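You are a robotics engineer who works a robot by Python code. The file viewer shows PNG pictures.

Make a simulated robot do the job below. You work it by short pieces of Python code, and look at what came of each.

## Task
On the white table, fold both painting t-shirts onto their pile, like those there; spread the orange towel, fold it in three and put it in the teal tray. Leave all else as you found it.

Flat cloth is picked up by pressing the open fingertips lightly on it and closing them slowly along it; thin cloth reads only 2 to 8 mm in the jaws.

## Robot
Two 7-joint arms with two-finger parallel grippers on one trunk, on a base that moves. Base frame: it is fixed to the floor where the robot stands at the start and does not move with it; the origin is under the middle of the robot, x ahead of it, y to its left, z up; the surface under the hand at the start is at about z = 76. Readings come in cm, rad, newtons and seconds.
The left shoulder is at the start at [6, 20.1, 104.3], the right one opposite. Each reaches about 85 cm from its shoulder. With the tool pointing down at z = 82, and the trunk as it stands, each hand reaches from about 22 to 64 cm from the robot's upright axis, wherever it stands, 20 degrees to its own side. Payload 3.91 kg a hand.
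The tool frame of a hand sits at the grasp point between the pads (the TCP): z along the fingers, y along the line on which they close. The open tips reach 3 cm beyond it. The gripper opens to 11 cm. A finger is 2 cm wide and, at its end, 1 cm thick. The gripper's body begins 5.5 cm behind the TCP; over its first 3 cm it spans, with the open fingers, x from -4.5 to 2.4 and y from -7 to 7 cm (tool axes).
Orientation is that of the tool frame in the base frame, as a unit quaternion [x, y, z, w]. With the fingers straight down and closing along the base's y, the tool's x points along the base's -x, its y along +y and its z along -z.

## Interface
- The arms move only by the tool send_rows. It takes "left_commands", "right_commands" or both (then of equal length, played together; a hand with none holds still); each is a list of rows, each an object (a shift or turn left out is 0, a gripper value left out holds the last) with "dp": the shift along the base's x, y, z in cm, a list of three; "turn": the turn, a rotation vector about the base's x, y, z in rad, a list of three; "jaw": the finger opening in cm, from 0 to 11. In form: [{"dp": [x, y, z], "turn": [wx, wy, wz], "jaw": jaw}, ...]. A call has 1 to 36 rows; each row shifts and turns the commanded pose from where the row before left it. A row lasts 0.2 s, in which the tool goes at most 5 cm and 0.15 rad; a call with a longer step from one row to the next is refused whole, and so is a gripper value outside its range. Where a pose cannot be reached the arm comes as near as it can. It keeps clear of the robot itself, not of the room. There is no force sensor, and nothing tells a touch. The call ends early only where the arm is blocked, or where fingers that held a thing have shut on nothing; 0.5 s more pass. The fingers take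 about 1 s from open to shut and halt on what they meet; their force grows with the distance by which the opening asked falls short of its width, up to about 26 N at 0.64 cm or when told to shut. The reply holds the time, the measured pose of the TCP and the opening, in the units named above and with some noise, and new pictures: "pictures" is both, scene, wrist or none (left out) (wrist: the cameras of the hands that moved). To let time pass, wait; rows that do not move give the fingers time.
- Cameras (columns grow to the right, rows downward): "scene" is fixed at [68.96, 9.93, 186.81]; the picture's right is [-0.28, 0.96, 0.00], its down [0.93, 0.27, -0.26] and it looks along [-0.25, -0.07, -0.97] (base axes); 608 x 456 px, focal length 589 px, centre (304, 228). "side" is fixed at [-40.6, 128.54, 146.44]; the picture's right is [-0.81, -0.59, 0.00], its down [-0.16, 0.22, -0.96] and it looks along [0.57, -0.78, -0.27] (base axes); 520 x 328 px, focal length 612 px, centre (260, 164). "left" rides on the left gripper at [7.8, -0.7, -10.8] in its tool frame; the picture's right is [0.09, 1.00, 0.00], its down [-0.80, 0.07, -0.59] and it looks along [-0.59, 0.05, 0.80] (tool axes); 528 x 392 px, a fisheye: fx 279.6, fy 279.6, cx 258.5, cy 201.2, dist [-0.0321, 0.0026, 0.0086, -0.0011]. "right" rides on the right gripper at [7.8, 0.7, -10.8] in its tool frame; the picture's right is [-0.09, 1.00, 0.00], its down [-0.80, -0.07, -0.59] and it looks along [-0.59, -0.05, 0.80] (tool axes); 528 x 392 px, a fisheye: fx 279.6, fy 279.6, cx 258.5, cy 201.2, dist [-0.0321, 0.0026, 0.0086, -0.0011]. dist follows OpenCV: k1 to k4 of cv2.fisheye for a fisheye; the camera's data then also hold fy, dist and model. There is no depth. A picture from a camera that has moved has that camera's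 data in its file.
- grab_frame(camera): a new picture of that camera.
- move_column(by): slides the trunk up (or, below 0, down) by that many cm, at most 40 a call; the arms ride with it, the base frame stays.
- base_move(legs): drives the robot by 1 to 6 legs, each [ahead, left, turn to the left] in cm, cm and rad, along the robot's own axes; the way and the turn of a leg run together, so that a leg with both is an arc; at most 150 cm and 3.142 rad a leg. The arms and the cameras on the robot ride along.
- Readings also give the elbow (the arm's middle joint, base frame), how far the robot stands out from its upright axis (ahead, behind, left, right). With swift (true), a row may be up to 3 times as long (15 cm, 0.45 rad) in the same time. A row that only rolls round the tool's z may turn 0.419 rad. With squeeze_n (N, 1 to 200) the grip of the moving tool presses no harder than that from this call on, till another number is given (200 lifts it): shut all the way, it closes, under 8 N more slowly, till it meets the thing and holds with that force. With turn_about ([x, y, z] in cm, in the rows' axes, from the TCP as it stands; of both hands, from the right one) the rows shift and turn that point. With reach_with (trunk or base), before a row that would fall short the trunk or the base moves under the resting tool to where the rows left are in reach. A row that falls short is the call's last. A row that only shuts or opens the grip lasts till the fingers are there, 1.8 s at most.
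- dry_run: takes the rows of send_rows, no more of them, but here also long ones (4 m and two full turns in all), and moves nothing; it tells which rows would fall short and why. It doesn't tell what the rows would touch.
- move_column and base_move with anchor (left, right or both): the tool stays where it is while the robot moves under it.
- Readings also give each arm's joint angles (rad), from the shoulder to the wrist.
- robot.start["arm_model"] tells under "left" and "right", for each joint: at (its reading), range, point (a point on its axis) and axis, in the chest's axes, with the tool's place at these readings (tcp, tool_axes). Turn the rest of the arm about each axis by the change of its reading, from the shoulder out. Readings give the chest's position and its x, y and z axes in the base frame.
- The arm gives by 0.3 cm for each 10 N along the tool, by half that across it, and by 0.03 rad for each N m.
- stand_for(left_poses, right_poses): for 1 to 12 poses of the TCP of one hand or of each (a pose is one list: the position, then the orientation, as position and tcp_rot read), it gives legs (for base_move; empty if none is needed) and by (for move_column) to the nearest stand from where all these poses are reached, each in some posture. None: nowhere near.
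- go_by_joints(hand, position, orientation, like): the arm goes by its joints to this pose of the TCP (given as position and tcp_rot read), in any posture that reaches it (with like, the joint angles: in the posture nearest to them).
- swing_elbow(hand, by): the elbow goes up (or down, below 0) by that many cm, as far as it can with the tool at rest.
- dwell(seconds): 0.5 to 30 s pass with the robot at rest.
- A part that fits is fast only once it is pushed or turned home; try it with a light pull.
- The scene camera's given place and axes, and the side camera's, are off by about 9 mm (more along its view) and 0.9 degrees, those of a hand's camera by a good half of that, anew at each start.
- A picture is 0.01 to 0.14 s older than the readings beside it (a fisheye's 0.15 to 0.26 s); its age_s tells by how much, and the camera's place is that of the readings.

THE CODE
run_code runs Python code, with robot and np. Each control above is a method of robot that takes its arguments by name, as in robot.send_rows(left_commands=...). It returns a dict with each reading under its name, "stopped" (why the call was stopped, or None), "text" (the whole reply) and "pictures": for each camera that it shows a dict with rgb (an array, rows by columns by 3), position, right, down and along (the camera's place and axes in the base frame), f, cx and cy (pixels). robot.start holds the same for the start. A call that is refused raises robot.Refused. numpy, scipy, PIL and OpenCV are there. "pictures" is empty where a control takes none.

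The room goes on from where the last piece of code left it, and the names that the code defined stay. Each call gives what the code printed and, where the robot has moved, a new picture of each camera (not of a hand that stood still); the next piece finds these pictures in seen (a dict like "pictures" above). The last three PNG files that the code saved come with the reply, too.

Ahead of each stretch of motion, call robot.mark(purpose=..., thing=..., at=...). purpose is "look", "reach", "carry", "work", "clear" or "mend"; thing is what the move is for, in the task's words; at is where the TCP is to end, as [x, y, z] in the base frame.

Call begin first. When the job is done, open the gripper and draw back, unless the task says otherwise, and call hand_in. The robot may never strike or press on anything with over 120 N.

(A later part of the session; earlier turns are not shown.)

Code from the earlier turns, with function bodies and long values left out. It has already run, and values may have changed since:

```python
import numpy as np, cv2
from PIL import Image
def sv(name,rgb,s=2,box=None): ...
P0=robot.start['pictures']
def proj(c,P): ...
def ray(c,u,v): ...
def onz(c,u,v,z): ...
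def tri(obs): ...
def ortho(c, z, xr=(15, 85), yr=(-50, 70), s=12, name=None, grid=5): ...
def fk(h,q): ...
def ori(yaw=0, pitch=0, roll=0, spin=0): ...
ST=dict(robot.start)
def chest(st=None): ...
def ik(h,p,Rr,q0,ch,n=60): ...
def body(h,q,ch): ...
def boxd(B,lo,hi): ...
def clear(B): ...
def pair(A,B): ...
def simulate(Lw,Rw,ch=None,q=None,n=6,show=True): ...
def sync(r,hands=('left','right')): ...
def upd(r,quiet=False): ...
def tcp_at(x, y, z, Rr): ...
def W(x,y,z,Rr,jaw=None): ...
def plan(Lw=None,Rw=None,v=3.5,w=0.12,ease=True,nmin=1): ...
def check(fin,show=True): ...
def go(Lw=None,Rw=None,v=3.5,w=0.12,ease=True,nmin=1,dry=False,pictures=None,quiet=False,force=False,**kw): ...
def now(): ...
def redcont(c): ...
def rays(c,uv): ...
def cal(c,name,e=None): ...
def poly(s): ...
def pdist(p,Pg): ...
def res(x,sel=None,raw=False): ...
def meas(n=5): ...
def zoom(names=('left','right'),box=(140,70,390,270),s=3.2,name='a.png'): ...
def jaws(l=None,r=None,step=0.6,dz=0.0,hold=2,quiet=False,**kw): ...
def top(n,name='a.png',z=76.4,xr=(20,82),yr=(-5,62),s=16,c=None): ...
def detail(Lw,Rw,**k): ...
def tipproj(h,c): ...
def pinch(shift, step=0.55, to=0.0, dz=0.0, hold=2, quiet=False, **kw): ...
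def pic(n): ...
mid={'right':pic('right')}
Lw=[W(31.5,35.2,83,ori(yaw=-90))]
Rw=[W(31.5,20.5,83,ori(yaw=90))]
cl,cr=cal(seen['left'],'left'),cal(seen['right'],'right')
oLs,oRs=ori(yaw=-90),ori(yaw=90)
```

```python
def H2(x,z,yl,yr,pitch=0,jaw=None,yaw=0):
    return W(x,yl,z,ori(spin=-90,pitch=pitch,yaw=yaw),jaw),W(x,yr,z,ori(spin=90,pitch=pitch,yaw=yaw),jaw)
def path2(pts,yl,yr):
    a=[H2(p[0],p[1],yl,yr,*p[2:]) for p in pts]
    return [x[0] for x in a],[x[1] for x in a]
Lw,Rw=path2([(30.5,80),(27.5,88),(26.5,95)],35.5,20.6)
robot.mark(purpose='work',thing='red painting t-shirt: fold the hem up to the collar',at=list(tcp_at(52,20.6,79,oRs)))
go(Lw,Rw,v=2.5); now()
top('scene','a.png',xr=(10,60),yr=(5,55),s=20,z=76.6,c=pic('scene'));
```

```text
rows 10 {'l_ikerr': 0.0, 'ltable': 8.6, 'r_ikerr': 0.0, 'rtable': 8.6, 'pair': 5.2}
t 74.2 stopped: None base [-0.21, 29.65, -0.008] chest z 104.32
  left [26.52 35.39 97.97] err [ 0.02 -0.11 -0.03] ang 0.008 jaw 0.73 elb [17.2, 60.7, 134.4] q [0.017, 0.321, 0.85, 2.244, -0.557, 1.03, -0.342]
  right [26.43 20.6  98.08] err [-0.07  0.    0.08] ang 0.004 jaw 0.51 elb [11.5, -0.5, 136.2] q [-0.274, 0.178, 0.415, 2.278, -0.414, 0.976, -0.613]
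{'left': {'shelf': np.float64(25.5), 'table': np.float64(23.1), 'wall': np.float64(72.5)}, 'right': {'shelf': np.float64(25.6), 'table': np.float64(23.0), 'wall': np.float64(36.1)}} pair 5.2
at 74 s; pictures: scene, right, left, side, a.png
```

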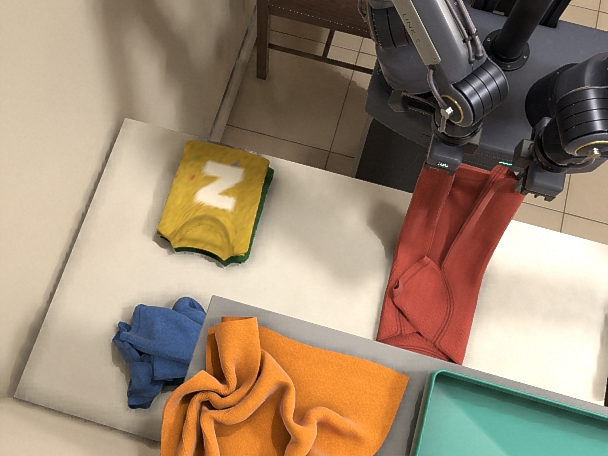

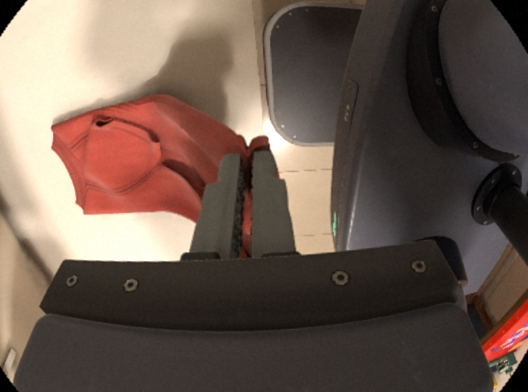

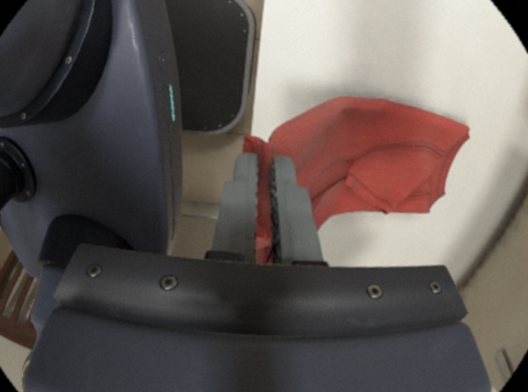

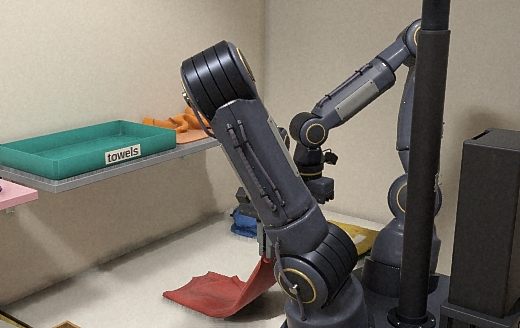

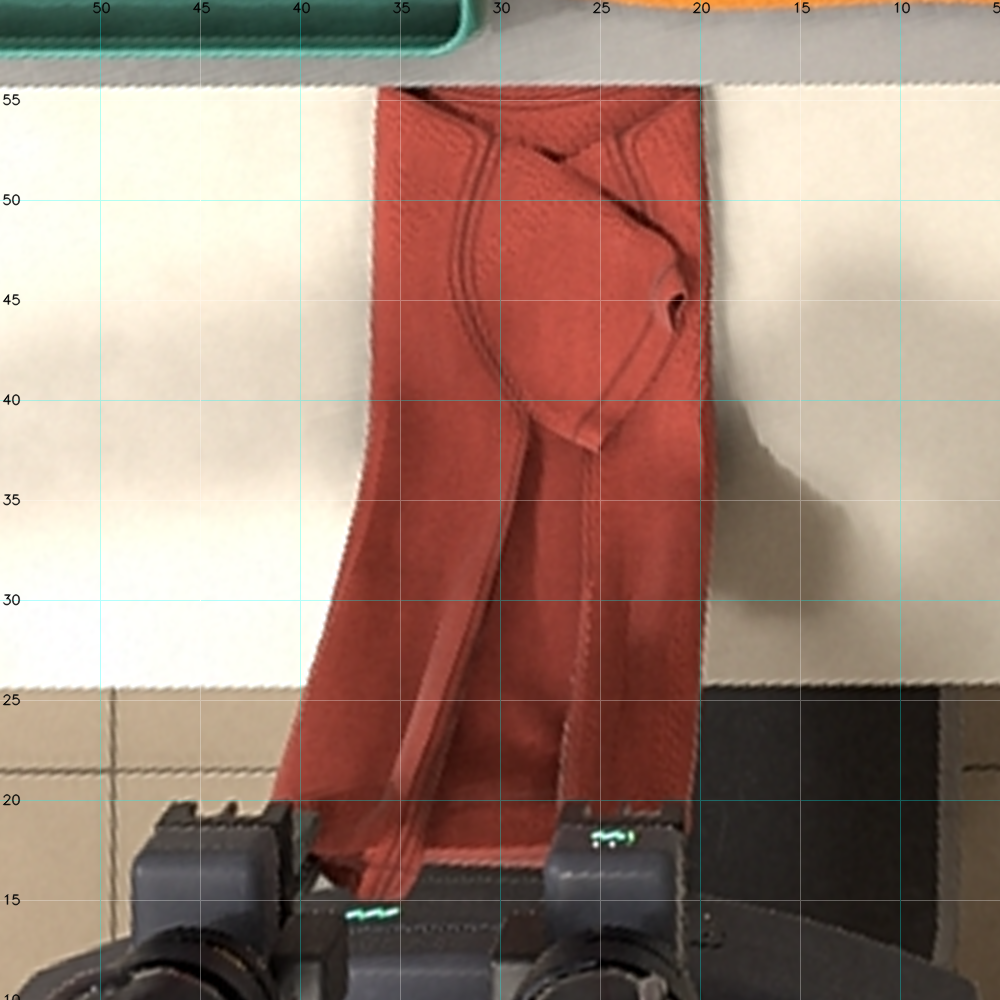

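```python
a=top('left',None,xr=(30,65),yr=(10,45),s=22,z=76.6); b=top('right',None,xr=(30,65),yr=(10,45),s=22,z=76.6)
Image.fromarray(np.hstack([a,b])).save('a.png')
```

```text
at 74 s; pictures: a.png
```

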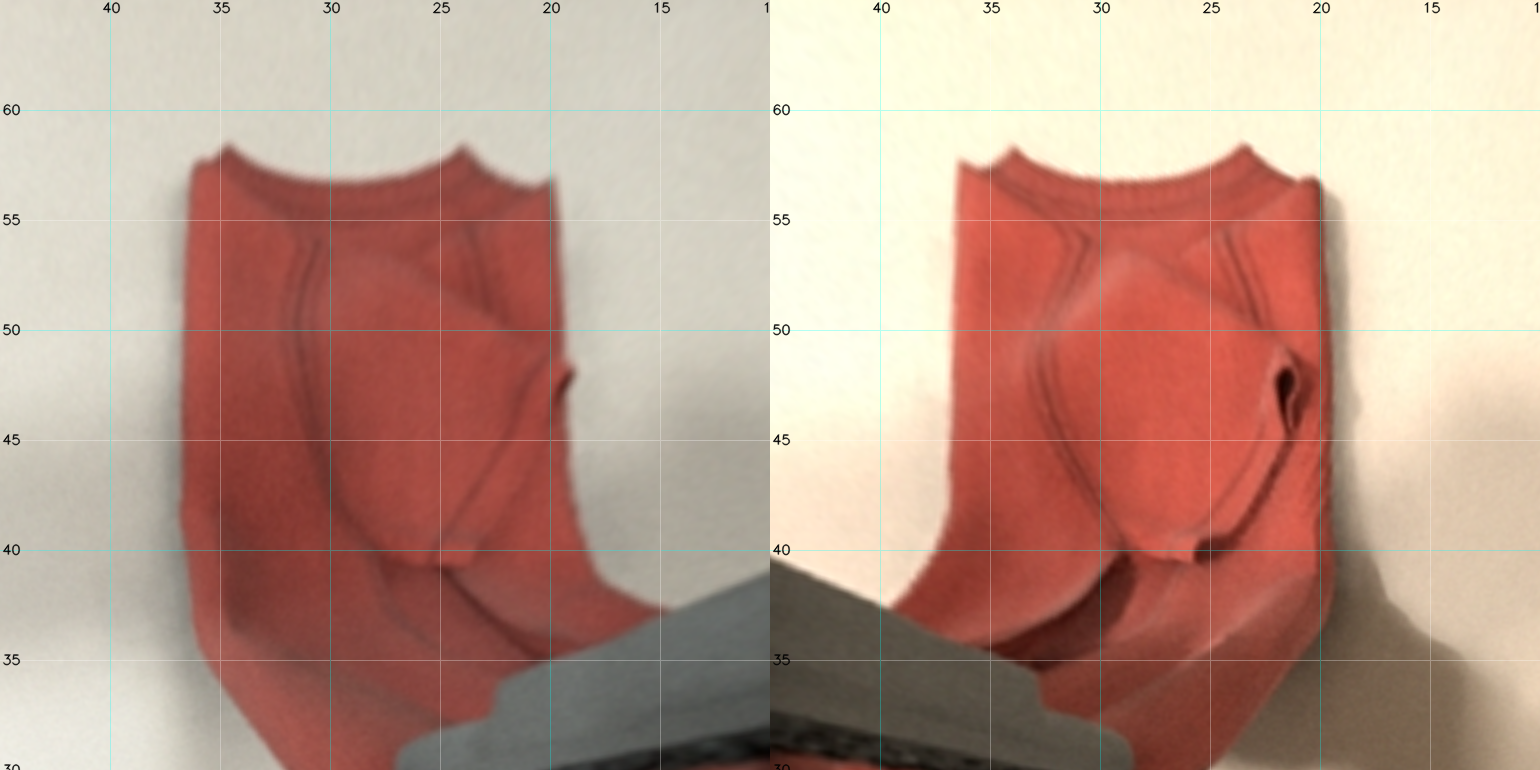

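```python
for pe in (-20,-12,0):
    Lw,Rw=path2([(33,94,0),(42.5,91.3,pe*.3),(50,84.5,pe*.7),(53.3,78.8,pe)],35.5,20.7)
    check(plan(Lw,Rw,v=2.5)[1])
```

```text
rows 16 {'l_ikerr': 0.0, 'lshelf': -1.6, 'ltable': 8.5, 'r_ikerr': 0.0, 'rshelf': -1.6, 'rtable': 8.5, 'pair': 5.2}
rows 15 {'l_ikerr': 0.0, 'lshelf': -0.1, 'ltable': 9.5, 'r_ikerr': 0.0, 'rshelf': -0.1, 'rtable': 9.5, 'pair': 5.2}
rows 15 {'l_ikerr': 0.0, 'lshelf': 3.4, 'r_ikerr': 0.0, 'rshelf': 3.3, 'pair': 5.2}
at 74 s; pictures: none, as the robot has not moved
```

```python
Lw,Rw=path2([(33,94,0),(42.5,91.0,0),(50,84.2,0),(53.3,78.7,0)],35.5,20.7)
go(Lw,Rw,v=2.5); now()
a=top('left',None,xr=(30,65),yr=(10,45),s=22,z=77,c=pic('left')); b=top('right',None,xr=(30,65),yr=(10,45),s=22,z=77,c=pic('right'))
Image.fromarray(np.hstack([a,b])).save('a.png')
```

```text
rows 15 {'l_ikerr': 0.0, 'lshelf': 3.5, 'r_ikerr': 0.0, 'rshelf': 3.4, 'pair': 5.2}
t 78.1 stopped: None base [-0.21, 29.65, -0.008] chest z 104.39
  left [53.28 35.4  81.59] err [-0.02 -0.1  -0.11] ang 0.006 jaw 0.73 elb [36.4, 56.5, 118.3] q [0.065, 1.093, 0.508, 1.447, -0.979, 1.025, -0.66]
  right [53.28 20.66 81.72] err [-0.02 -0.04  0.02] ang 0.003 jaw 0.54 elb [34.4, 5.2, 122.1] q [-0.086, 1.012, 0.208, 1.457, -0.693, 0.888, -0.88]
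{'left': {'shelf': np.float64(3.9), 'table': np.float64(10.2), 'wall': np.float64(72.6)}, 'right': {'shelf': np.float64(3.7), 'table': np.float64(10.4), 'wall': np.float64(41.9)}} pair 5.2
at 78 s; pictures: scene, right, left, side, a.png
```

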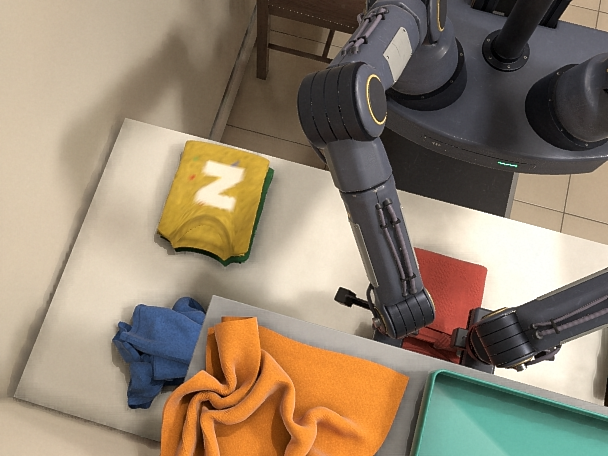

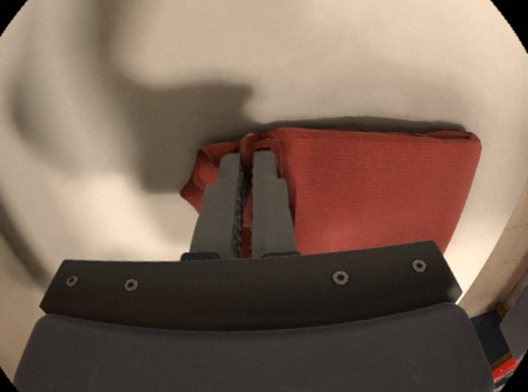

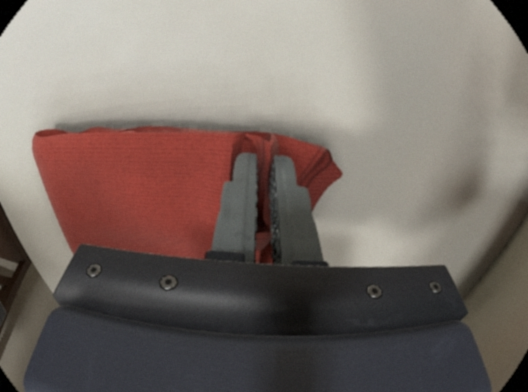

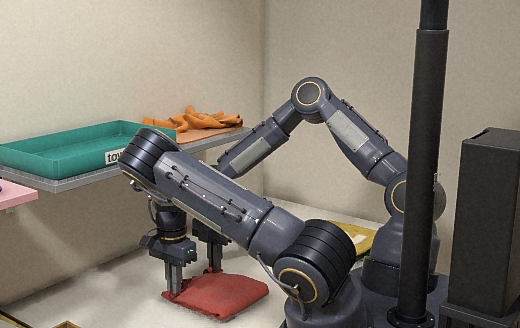

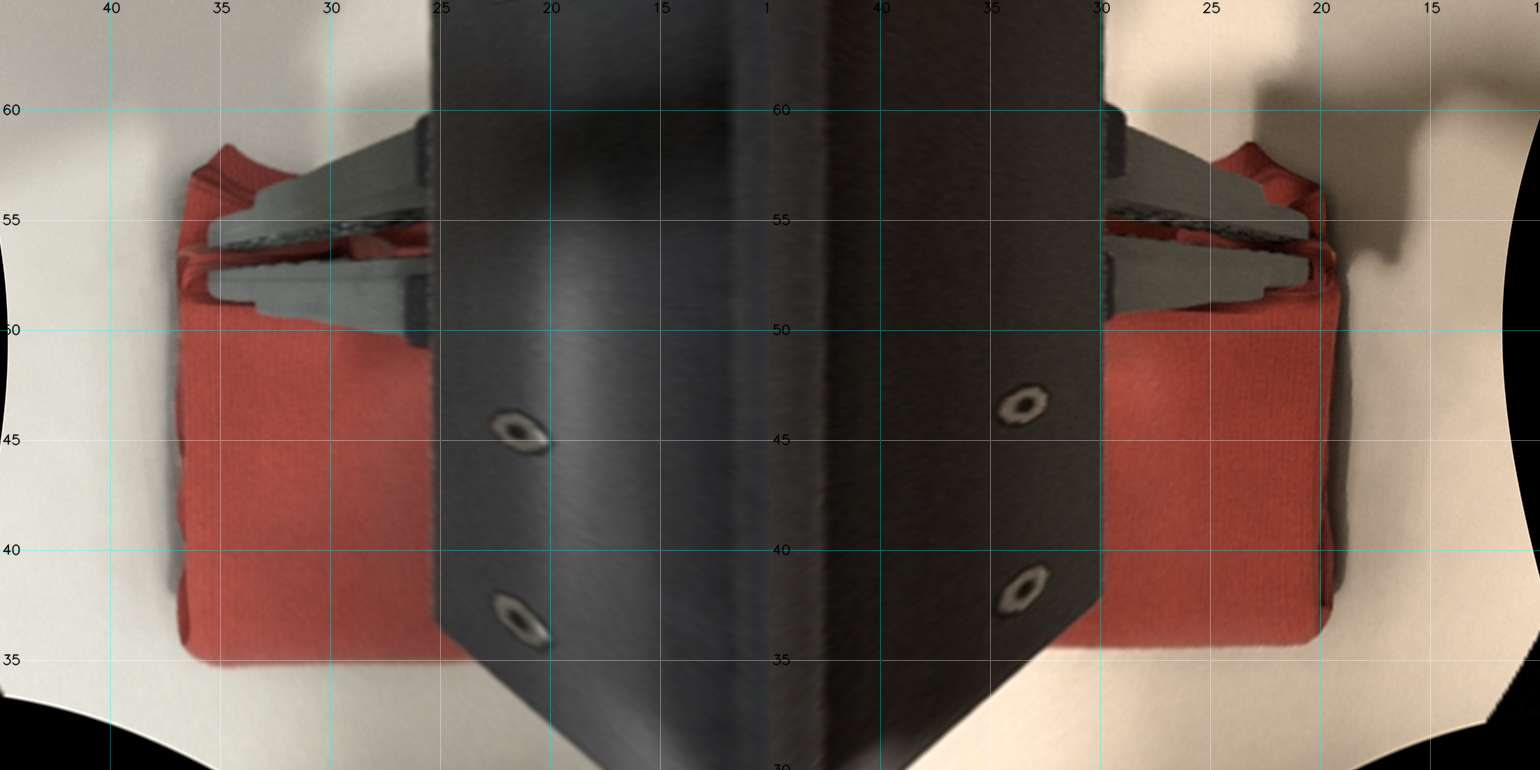

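```python
robot.mark(purpose='clear',thing='red painting t-shirt: let go of the hem',at=list(tcp_at(52,20,86,oRs)))
jaws(2.6,2.6,step=0.9,hold=1,quiet=True)
Lw,Rw=path2([(56,78.4,9),(58.6,78.7,18),(57.5,83,24)],35.3,20.9)
Lw.append(W(48,38,88,ori(spin=-90,pitch=10),5)); Rw.append(W(48,18,88,ori(spin=90,pitch=10),5))
go(Lw,Rw,v=[1.3,1.5,2.5,3.2]); now()
a=top('left',None,xr=(30,65),yr=(10,45),s=22,z=77.5,c=pic('left')); b=top('right',None,xr=(30,65),yr=(10,45),s=22,z=77.5,c=pic('right'))
Image.fromarray(np.hstack([a,b])).save('a.png')
```

```text
rows 10 {'l_ikerr': 0.0, 'lshelf': 4.0, 'ltable': 8.7, 'r_ikerr': 0.0, 'rshelf': 4.0, 'rtable': 8.7, 'pair': 4.8}
t 83.0 stopped: None base [-0.2, 29.65, -0.008] chest z 104.35
  left [47.42 37.91 90.92] err [-0.06 -0.09 -0.03] ang 0.004 jaw 5.05 elb [28.6, 59.6, 127.9] q [0.068, 0.712, 0.539, 1.833, -1.002, 0.913, -0.499]
  right [47.41 18.02 90.96] err [-0.07  0.02  0.01] ang 0.004 jaw 5.02 elb [25.2, 2.8, 131.3] q [-0.166, 0.62, 0.15, 1.845, -0.728, 0.74, -0.771]
{'left': {'shelf': np.float64(9.5), 'table': np.float64(19.0), 'wall': np.float64(75.1)}, 'right': {'shelf': np.float64(9.4), 'table': np.float64(19.1), 'wall': np.float64(39.4)}} pair 10.3
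at 83 s; pictures: scene, right, left, side, a.png
```

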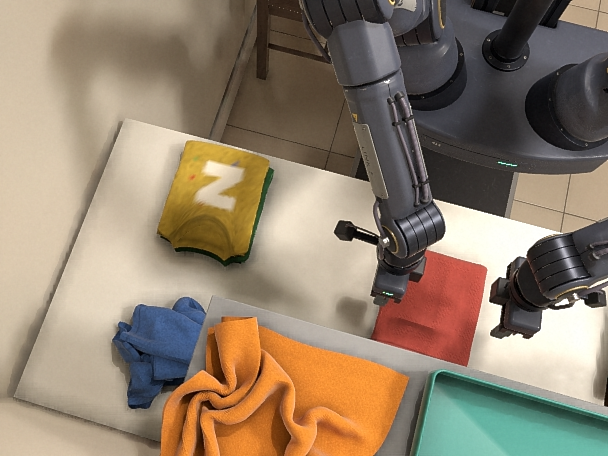

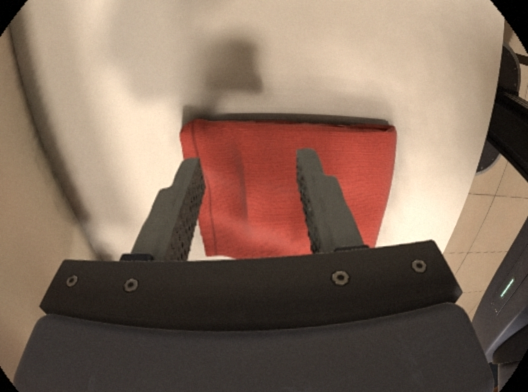

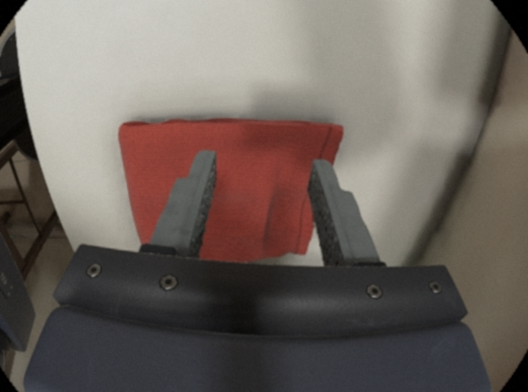

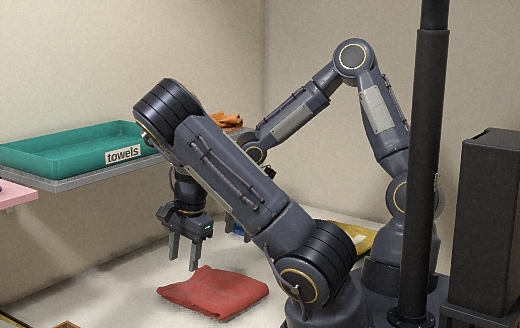

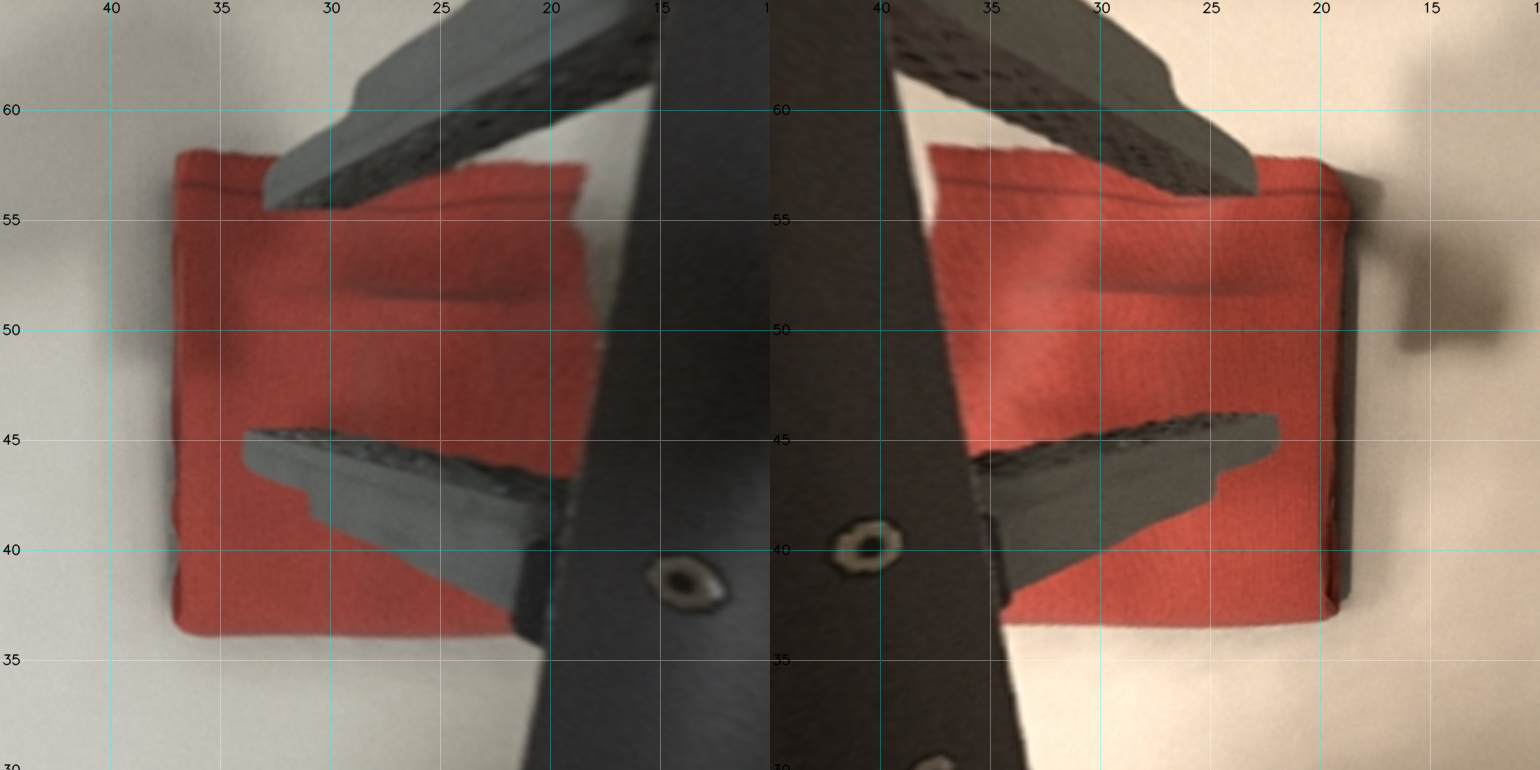

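```python
Rw=[W(46.5,25,84,ori(yaw=35),11),W(46.3,28.1,79.5,ori(yaw=0)),W(46.3,28.1,76.9,ori(yaw=0))]
Lw=[W(45,50,90,oLs,3.6),W(45,52,90,oLs),W(45,52,90,oLs)]
robot.mark(purpose='reach',thing='red painting t-shirt: top of the folded packet',at=list(Rw[-1][0]))
go(Lw,Rw,v=[3,2.5,1.0]); now()
```

```text
rows 18 {'l_ikerr': 0.0, 'lshelf': 9.3, 'r_ikerr': 0.0, 'rshelf': 8.4, 'rtable': 8.4}
t 86.8 stopped: None base [-0.21, 29.65, -0.008] chest z 104.36
  left [45.01 51.99 92.96] err [ 0.01 -0.01 -0.04] ang 0.005 jaw 3.65 elb [22.0, 66.3, 129.4] q [0.436, 0.525, 0.588, 1.838, -0.752, 1.033, -1.009]
  right [46.21 28.18 80.08] err [-0.09  0.08  0.18] ang 0.012 jaw 10.88 elb [31.1, 16.9, 125.6] q [-0.525, 1.033, -0.173, 1.637, -0.297, 0.646, 0.654]
{'left': {'shelf': np.float64(9.4), 'table': np.float64(21.5), 'wall': np.float64(86.5)}, 'right': {'shelf': np.float64(10.5), 'table': np.float64(8.7), 'wall': np.float64(46.2)}} pair 14.4
at 87 s; pictures: scene, right, left, side
```

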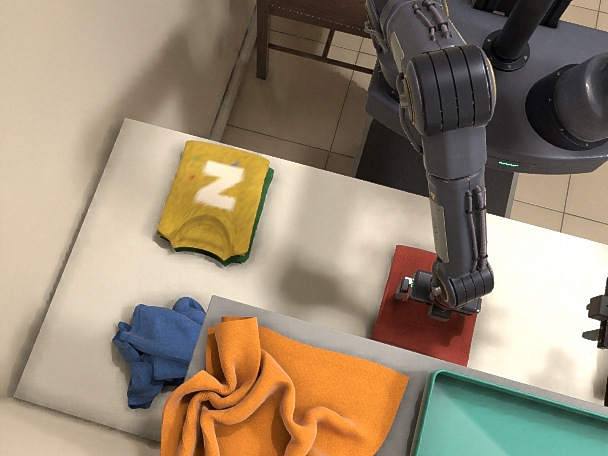

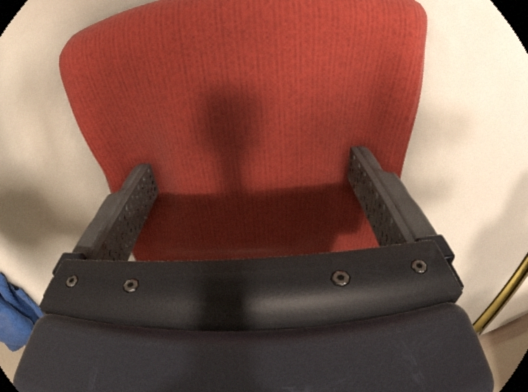

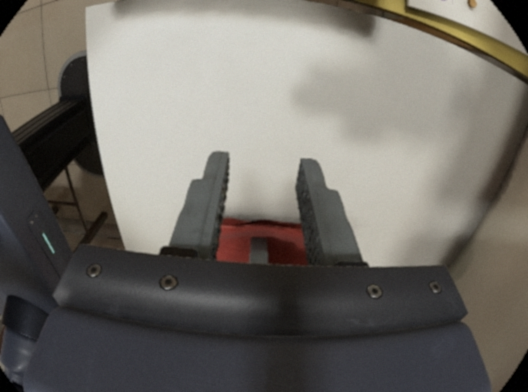

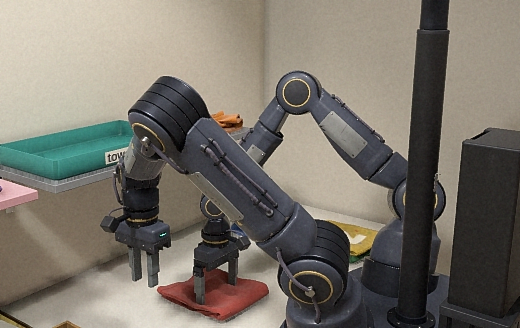

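```python
robot.mark(purpose='work',thing='red painting t-shirt: turn the packet so the collar will point away',at=list(tcp_at(41,18,76.85,ori(yaw=180))))
go(None,[W(45.2,26.2,76.83,ori(yaw=35))],w=0.11)
```

```text
rows 8 {'lshelf': 9.4, 'r_ikerr': 0.0, 'rtable': 8.3}
t 88.9 stopped: None base [-0.2, 29.65, -0.008] chest z 104.23
  left [45.03 51.98 92.97] err [ 0.03 -0.02 -0.03] ang 0.005 jaw 3.65 elb [21.9, 66.2, 129.3] q [0.436, 0.524, 0.588, 1.836, -0.749, 1.037, -1.011]
  right [45.13 26.32 80.07] err [-0.07  0.12  0.24] ang 0.005 jaw 10.85 elb [31.8, 13.0, 125.7] q [-0.401, 0.981, -0.04, 1.712, -0.511, 0.641, 0.194]
at 89 s; pictures: scene, right, side
```

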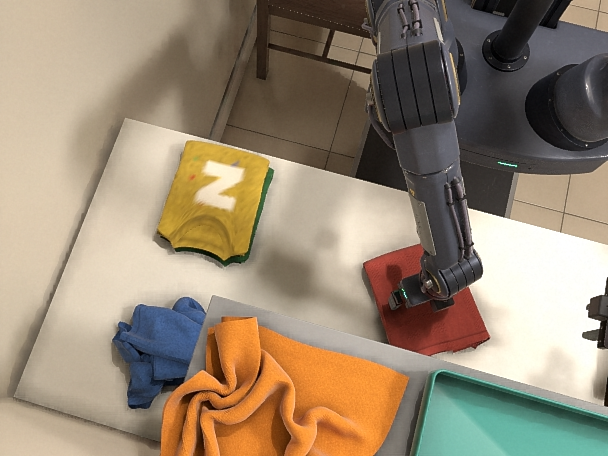

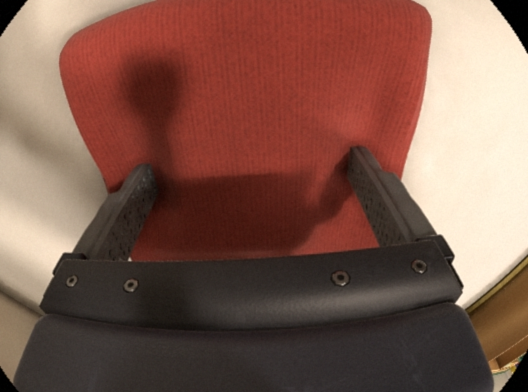

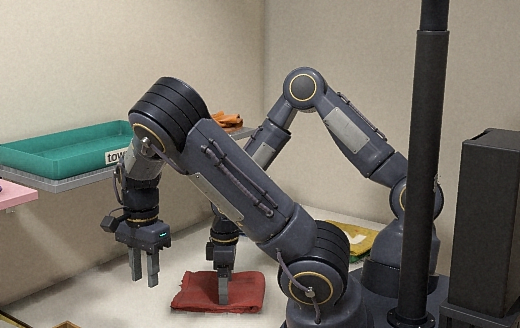

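```python
go(None,[W(43,22,76.85,ori(yaw=105))],w=0.13)
```

```text
rows 11 {'lshelf': 9.4, 'r_ikerr': 0.0, 'rtable': 8.3}
t 91.6 stopped: None base [-0.2, 29.65, -0.008] chest z 104.23
  left [45.02 51.96 92.96] err [ 0.02 -0.04 -0.04] ang 0.005 jaw 3.65 elb [21.9, 66.2, 129.3] q [0.436, 0.524, 0.588, 1.836, -0.749, 1.037, -1.011]
  right [43.01 22.07 80.08] err [0.01 0.07 0.23] ang 0.009 jaw 10.85 elb [32.2, 5.5, 125.1] q [-0.143, 0.909, 0.19, 1.857, -0.859, 0.665, -0.82]
at 92 s; pictures: scene, right, side
```

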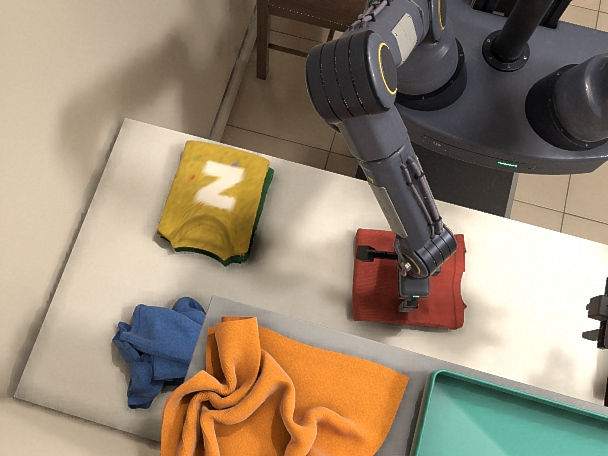

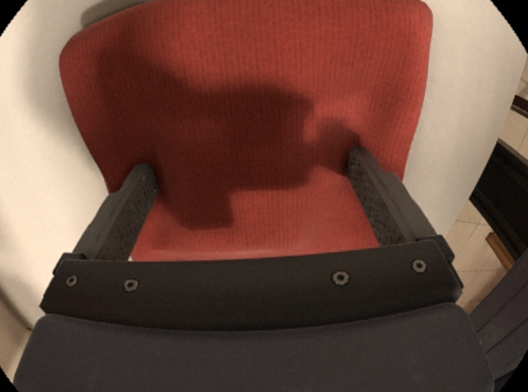

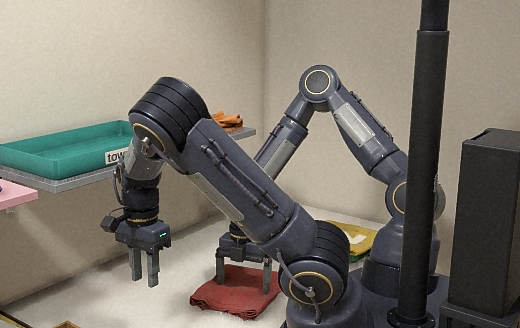

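```python
go(None,[W(41.5,17,76.85,ori(yaw=180))],w=0.13,quiet=True)
robot.mark(purpose='clear',thing='red painting t-shirt',at=list(tcp_at(48,9,90,oRs)))
go(None,[W(41.5,17,81,ori(yaw=180)),W(47,12,90,oRs,3.6)],w=0.14)
top('scene','a.png',xr=(20,60),yr=(-32,35),s=20,z=77.3,c=pic('scene'));
```

```text
rows 14 {'lshelf': 9.4, 'r_ikerr': 0.0, 'rshelf': 7.8}
t 98.2 stopped: None base [-0.21, 29.65, -0.008] chest z 104.29
  left [45.03 51.93 92.97] err [ 0.03 -0.07 -0.03] ang 0.005 jaw 3.65 elb [21.9, 66.3, 129.4] q [0.436, 0.524, 0.588, 1.836, -0.75, 1.035, -1.009]
  right [47.03 12.02 93.05] err [0.03 0.02 0.05] ang 0.006 jaw 3.59 elb [24.3, -1.6, 130.4] q [0.066, 0.583, 0.291, 1.737, -0.609, 1.004, -1.028]
at 98 s; pictures: scene, right, side, a.png
```

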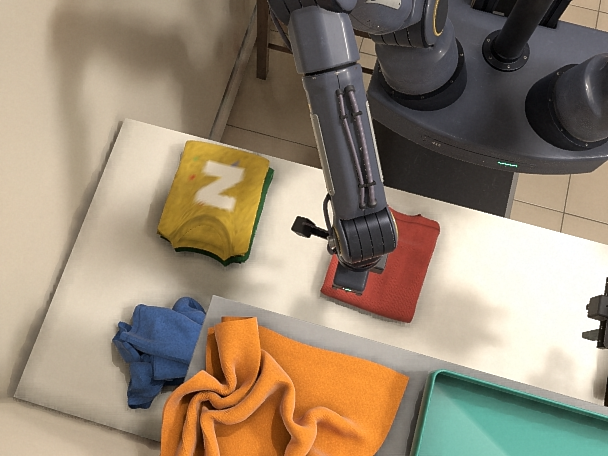

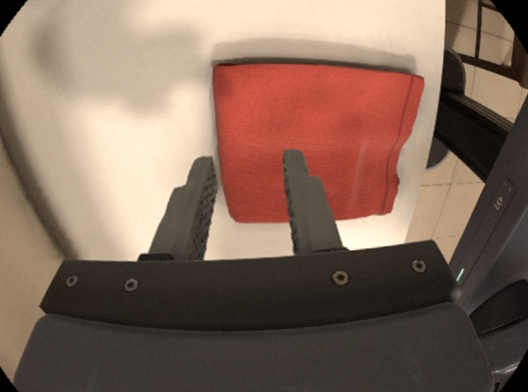

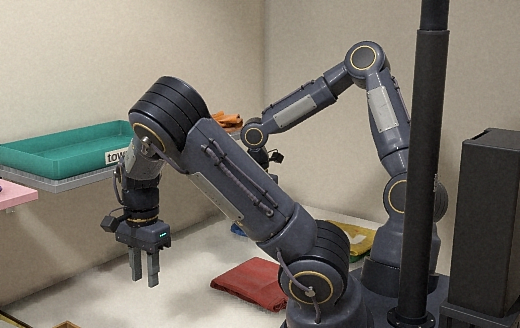

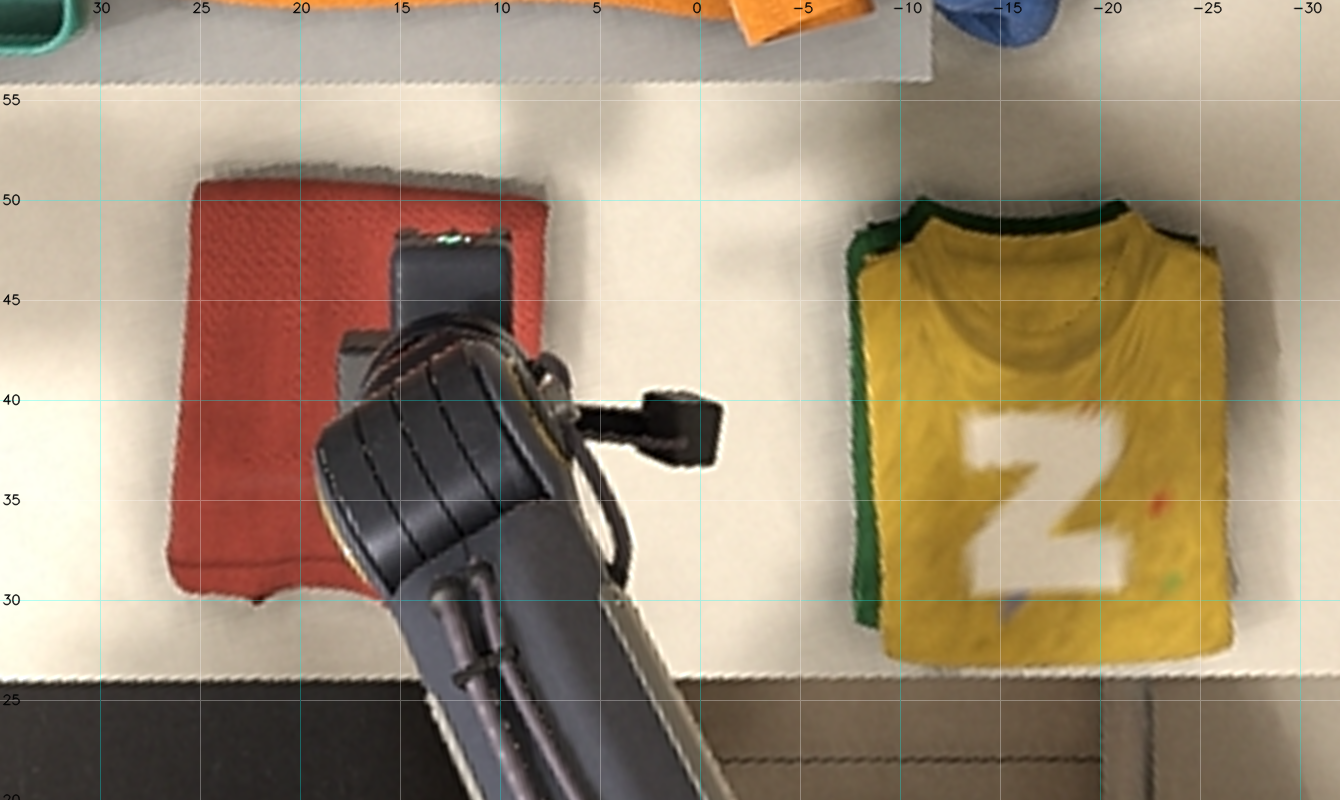

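```python
cs=cal(seen['scene'],'scene')
print('bench foot',onz(cs,262,78,0),'bench rail',onz(cs,270,47,15),onz(cs,372,72,15))
sv('a.png',seen['scene']['rgb'],4,(220,0,460,150))
S0,D0,L0,R0c=[cal(P0[n],n) for n in ('scene','side','left','right')]
# pile: letter corners and outline corners
print('N corner',tri([(S0,613/2.5,420/2.5),(R0c,710/3,115/3),(L0,265/3,125/3)]))
print('N corner',tri([(S0,484/2.5,502/2.5),(R0c,620/3,246/3),(L0,203/3,247/3)]))
a=ortho(S0,79,(22,55),(-32,-2),24);b=ortho(R0c,79,(22,55),(-32,-2),24)
Image.fromarray(np.hstack([a,b])).save('b.png')
cr=cal(seen['right'],'right')
for uv in ((213,66),(232,221)): print(onz(cr,*uv,77.2))
ortho(cr,0,(-60,40),(-40,60),8,'c.png',grid=10);
```

```text
bench foot [-31.46572053 -34.35223597   0.        ] bench rail [-35.2033354 -31.6555142  15.       ] [-35.52858917   3.24840256  15.        ]
N corner (array([ 31.07, -12.78,  80.39]), [array([-0.3, -0.7]), array([-0.1,  0.2]), array([0.5, 0.2])])
N corner (array([ 40.03, -20.36,  79.76]), [array([-0.2, -0.6]), array([-0.1,  0.2]), array([0.4, 0.2])])
[50.61585711  7.82519149 77.2       ]
[51.14416973 26.36611118 77.2       ]
at 98 s; pictures: a.png, b.png, c.png
```

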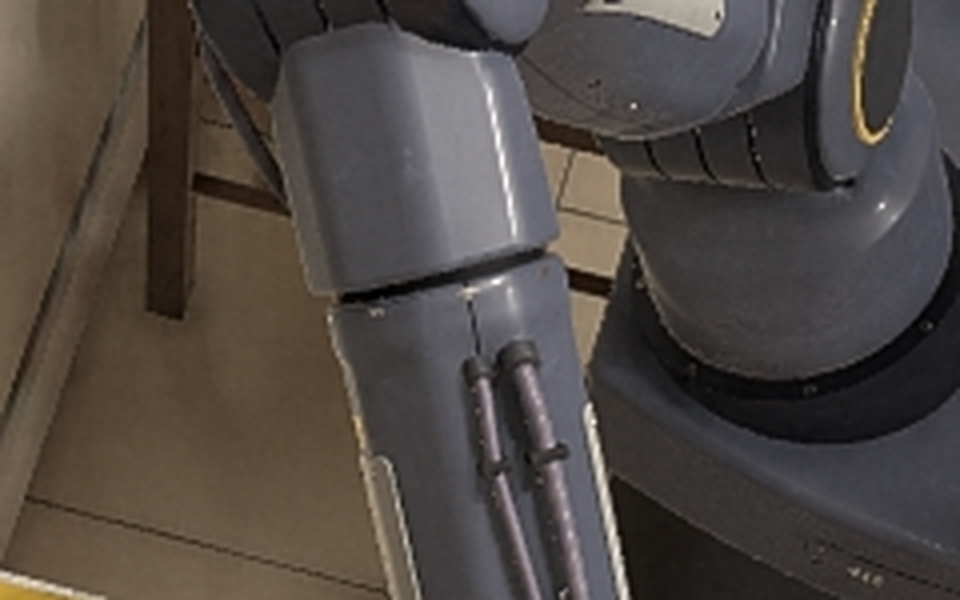

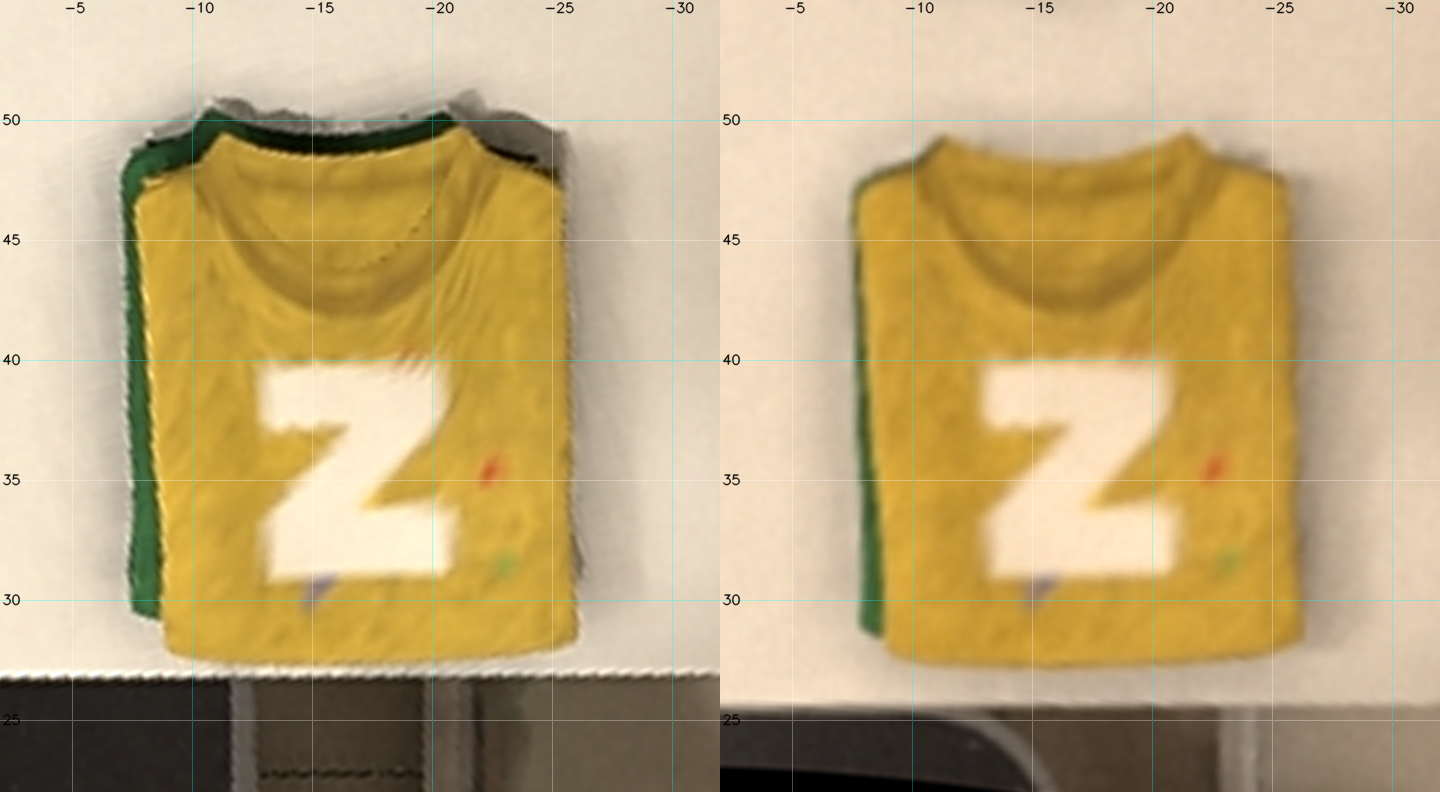

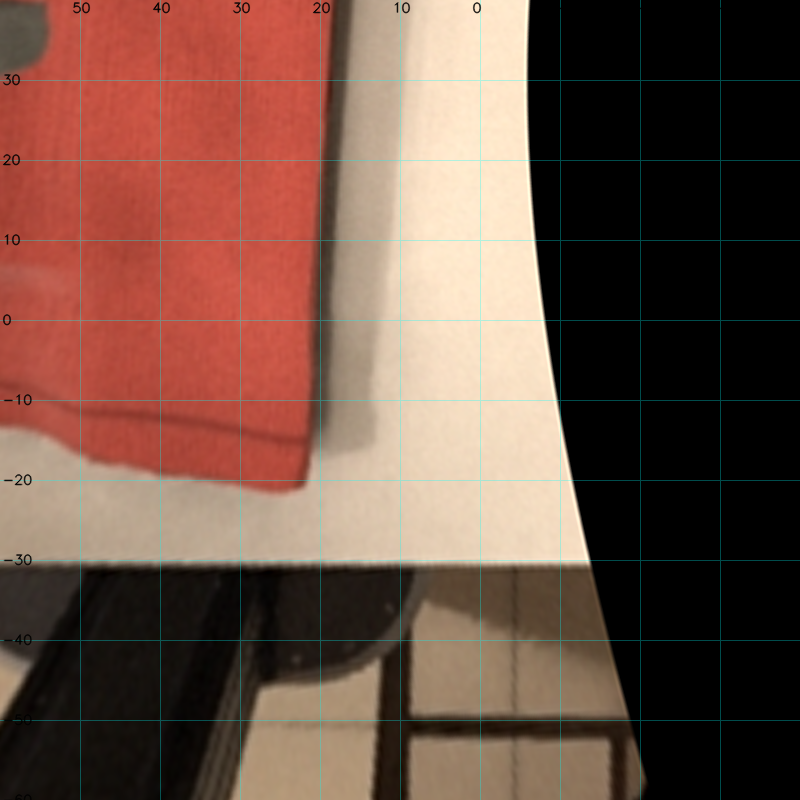

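```python
robot.mark(purpose='reach',thing='red painting t-shirt: fold edge of the packet',at=[49.2,9.7,80])
r=robot.base_move(legs=[[1.6,-24.3,0.008]],anchor='right')
sync(r); upd(r); now()
```

```text
t 103.5 stopped: None base [1.65, 5.59, 0.002] chest z 104.29
  left [46.21 28.38 92.95] err [0. 0. 0.] ang 0.000 jaw 3.65 elb [23.0, 42.4, 129.4] q [0.436, 0.524, 0.588, 1.836, -0.75, 1.035, -1.009]
  right [47.01 12.44 92.97] err [0. 0. 0.] ang 0.000 jaw 3.59 elb [31.9, -11.31, 127.5] q [-0.426, 0.915, 0.318, 1.457, -0.592, 1.107, -0.578]
{'left': {'shelf': np.float64(8.4), 'table': np.float64(21.5), 'wall': np.float64(62.5)}, 'right': {'shelf': np.float64(7.8), 'table': np.float64(21.5), 'wall': np.float64(22.2)}} pair 6.4
at 104 s; pictures: scene, right, left, side
```

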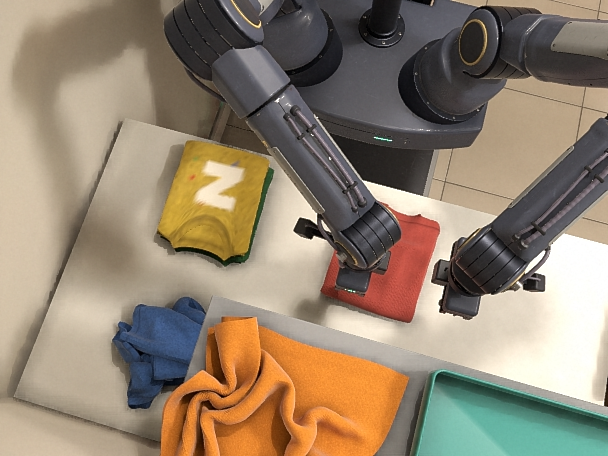

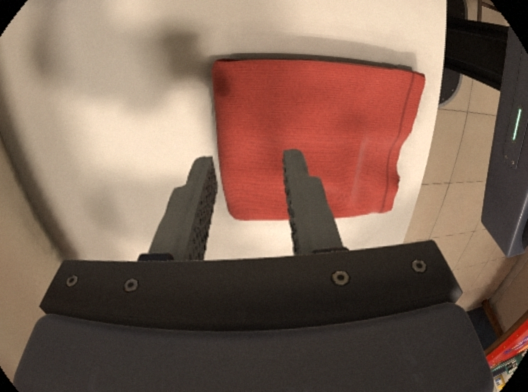

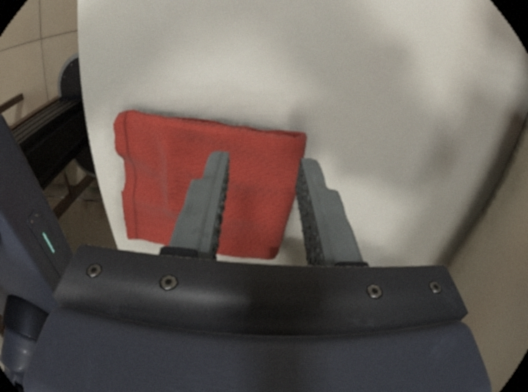

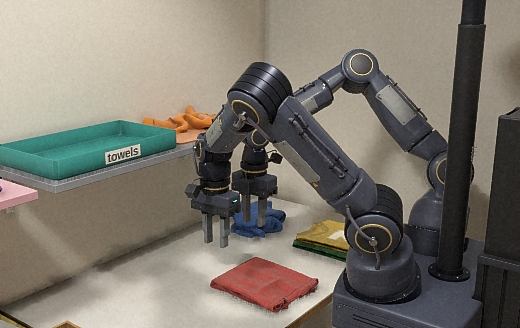

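```python
cl,cr=cal(seen['left'],'left'),cal(seen['right'],'right')
print(tri([(cl,307,134),(cr,232,219)]),tri([(cl,276,259),(cr,214,62)]))
a=top('left',None,xr=(25,58),yr=(0,33),s=24,z=77.2); b=top('right',None,xr=(25,58),yr=(0,33),s=24,z=77.2)
Image.fromarray(np.hstack([a,b])).save('a.png')
A=[H2(49.5,77,23.8,9.7),H2(44,90,23.8,9.7),H2(42,103,20,5.9,10),H2(51,103,-9.8,-23.9,25),H2(51,99,-9.8,-23.9,25),H2(40,95,-9.8,-23.9,20),H2(31,82,-9.8,-23.9,15),H2(27,81.5,-9.8,-23.9,5)]
simulate([a[0][:2] for a in A],[a[1][:2] for a in A],q={h:ST[h+'_joint angles'] for h in ('left','right')});
```

```text
(array([50.85, 26.01, 77.89]), [array([-0.3, -0.1]), array([-0.2,  0. ])]) (array([50.21,  7.84, 78.3 ]), [array([0.1, 0. ]), array([ 0.2, -0. ])])
0 {'lshelf': 6.8, 'ltable': 8.5, 'rshelf': 6.5, 'rtable': 8.5, 'pair': 4.5} err 0.0 0.0 elb [ 33.  40. 121.] [ 37. -10. 121.] 
     [ 0.29  0.9   0.42  1.74 -1.    0.84 -0.79] [-0.34  1.14  0.21  1.46 -0.7   0.85 -0.58]
1 {'lshelf': 7.4, 'ltable': 10.7, 'rshelf': 7.4, 'rtable': 10.7, 'pair': 4.5} err 0.0 0.0 elb [ 24.  41. 130.] [ 30. -13. 129.] 
     [ 0.33  0.52  0.6   1.91 -0.76  1.02 -0.87] [-0.4   0.82  0.31  1.63 -0.59  1.04 -0.54]
2 {'lshelf': 9.4, 'rshelf': 9.4, 'pair': 4.5} err 0.0 0.0 elb [ 15.  39. 135.] [ 21. -19. 135.] 
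     [ 0.26  0.21  0.76  1.91 -0.59  1.16 -0.85] [-0.44  0.46  0.37  1.72 -0.58  1.19 -0.54]
3 {'lshelf': 7.5, 'rshelf': 9.5, 'rwall': 7.8, 'pair': 4.5} err 0.0 0.0 elb [ 31.  20. 128.] [ 12. -27. 135.] 
     [-0.53  0.94  0.63  1.25 -1.11  1.33 -0.25] [ 0.19  0.14  0.14  1.81 -0.46  0.77 -1.44]
4 {'lshelf': 6.5, 'rwall': 7.8, 'pair': 4.5} err 0.0 0.0 elb [ 32.  19. 127.] [ 14. -27. 135.] 
     [-0.52  0.97  0.61  1.32 -1.15  1.25 -0.18] [ 0.2   0.19  0.12  1.88 -0.5   0.65 -1.4 ]
5 {'lshelf': 8.0, 'rwall': 7.8, 'pair': 4.5} err 0.0 0.0 elb [ 30.  19. 128.] [  7. -26. 136.] 
     [-0.57  0.92  0.65  1.62 -1.09  1.2   0.08] [ 0.26 -0.01  0.08  2.22 -0.49  0.57 -1.44]
6 {'rwall': 7.8, 'pair': 4.5} err 0.0 0.0 elb [ 32.  13. 125.] [ 16. -27. 134.] 
     [-0.67  1.11  0.55  1.84 -1.25  0.97  0.47] [ 0.19  0.26 -0.3   2.53 -1.86  0.11 -0.24]
7 {'rwall': 7.8, 'pair': 4.5} err 0.0 0.0 elb [ 33.  14. 123.] [ 16. -28. 134.] 
     [-0.61  1.15  0.63  1.84 -1.12  0.97  0.38] [ 0.26  0.25 -0.22  2.53 -1.03  0.25 -1.06]
at 104 s; pictures: a.png
```

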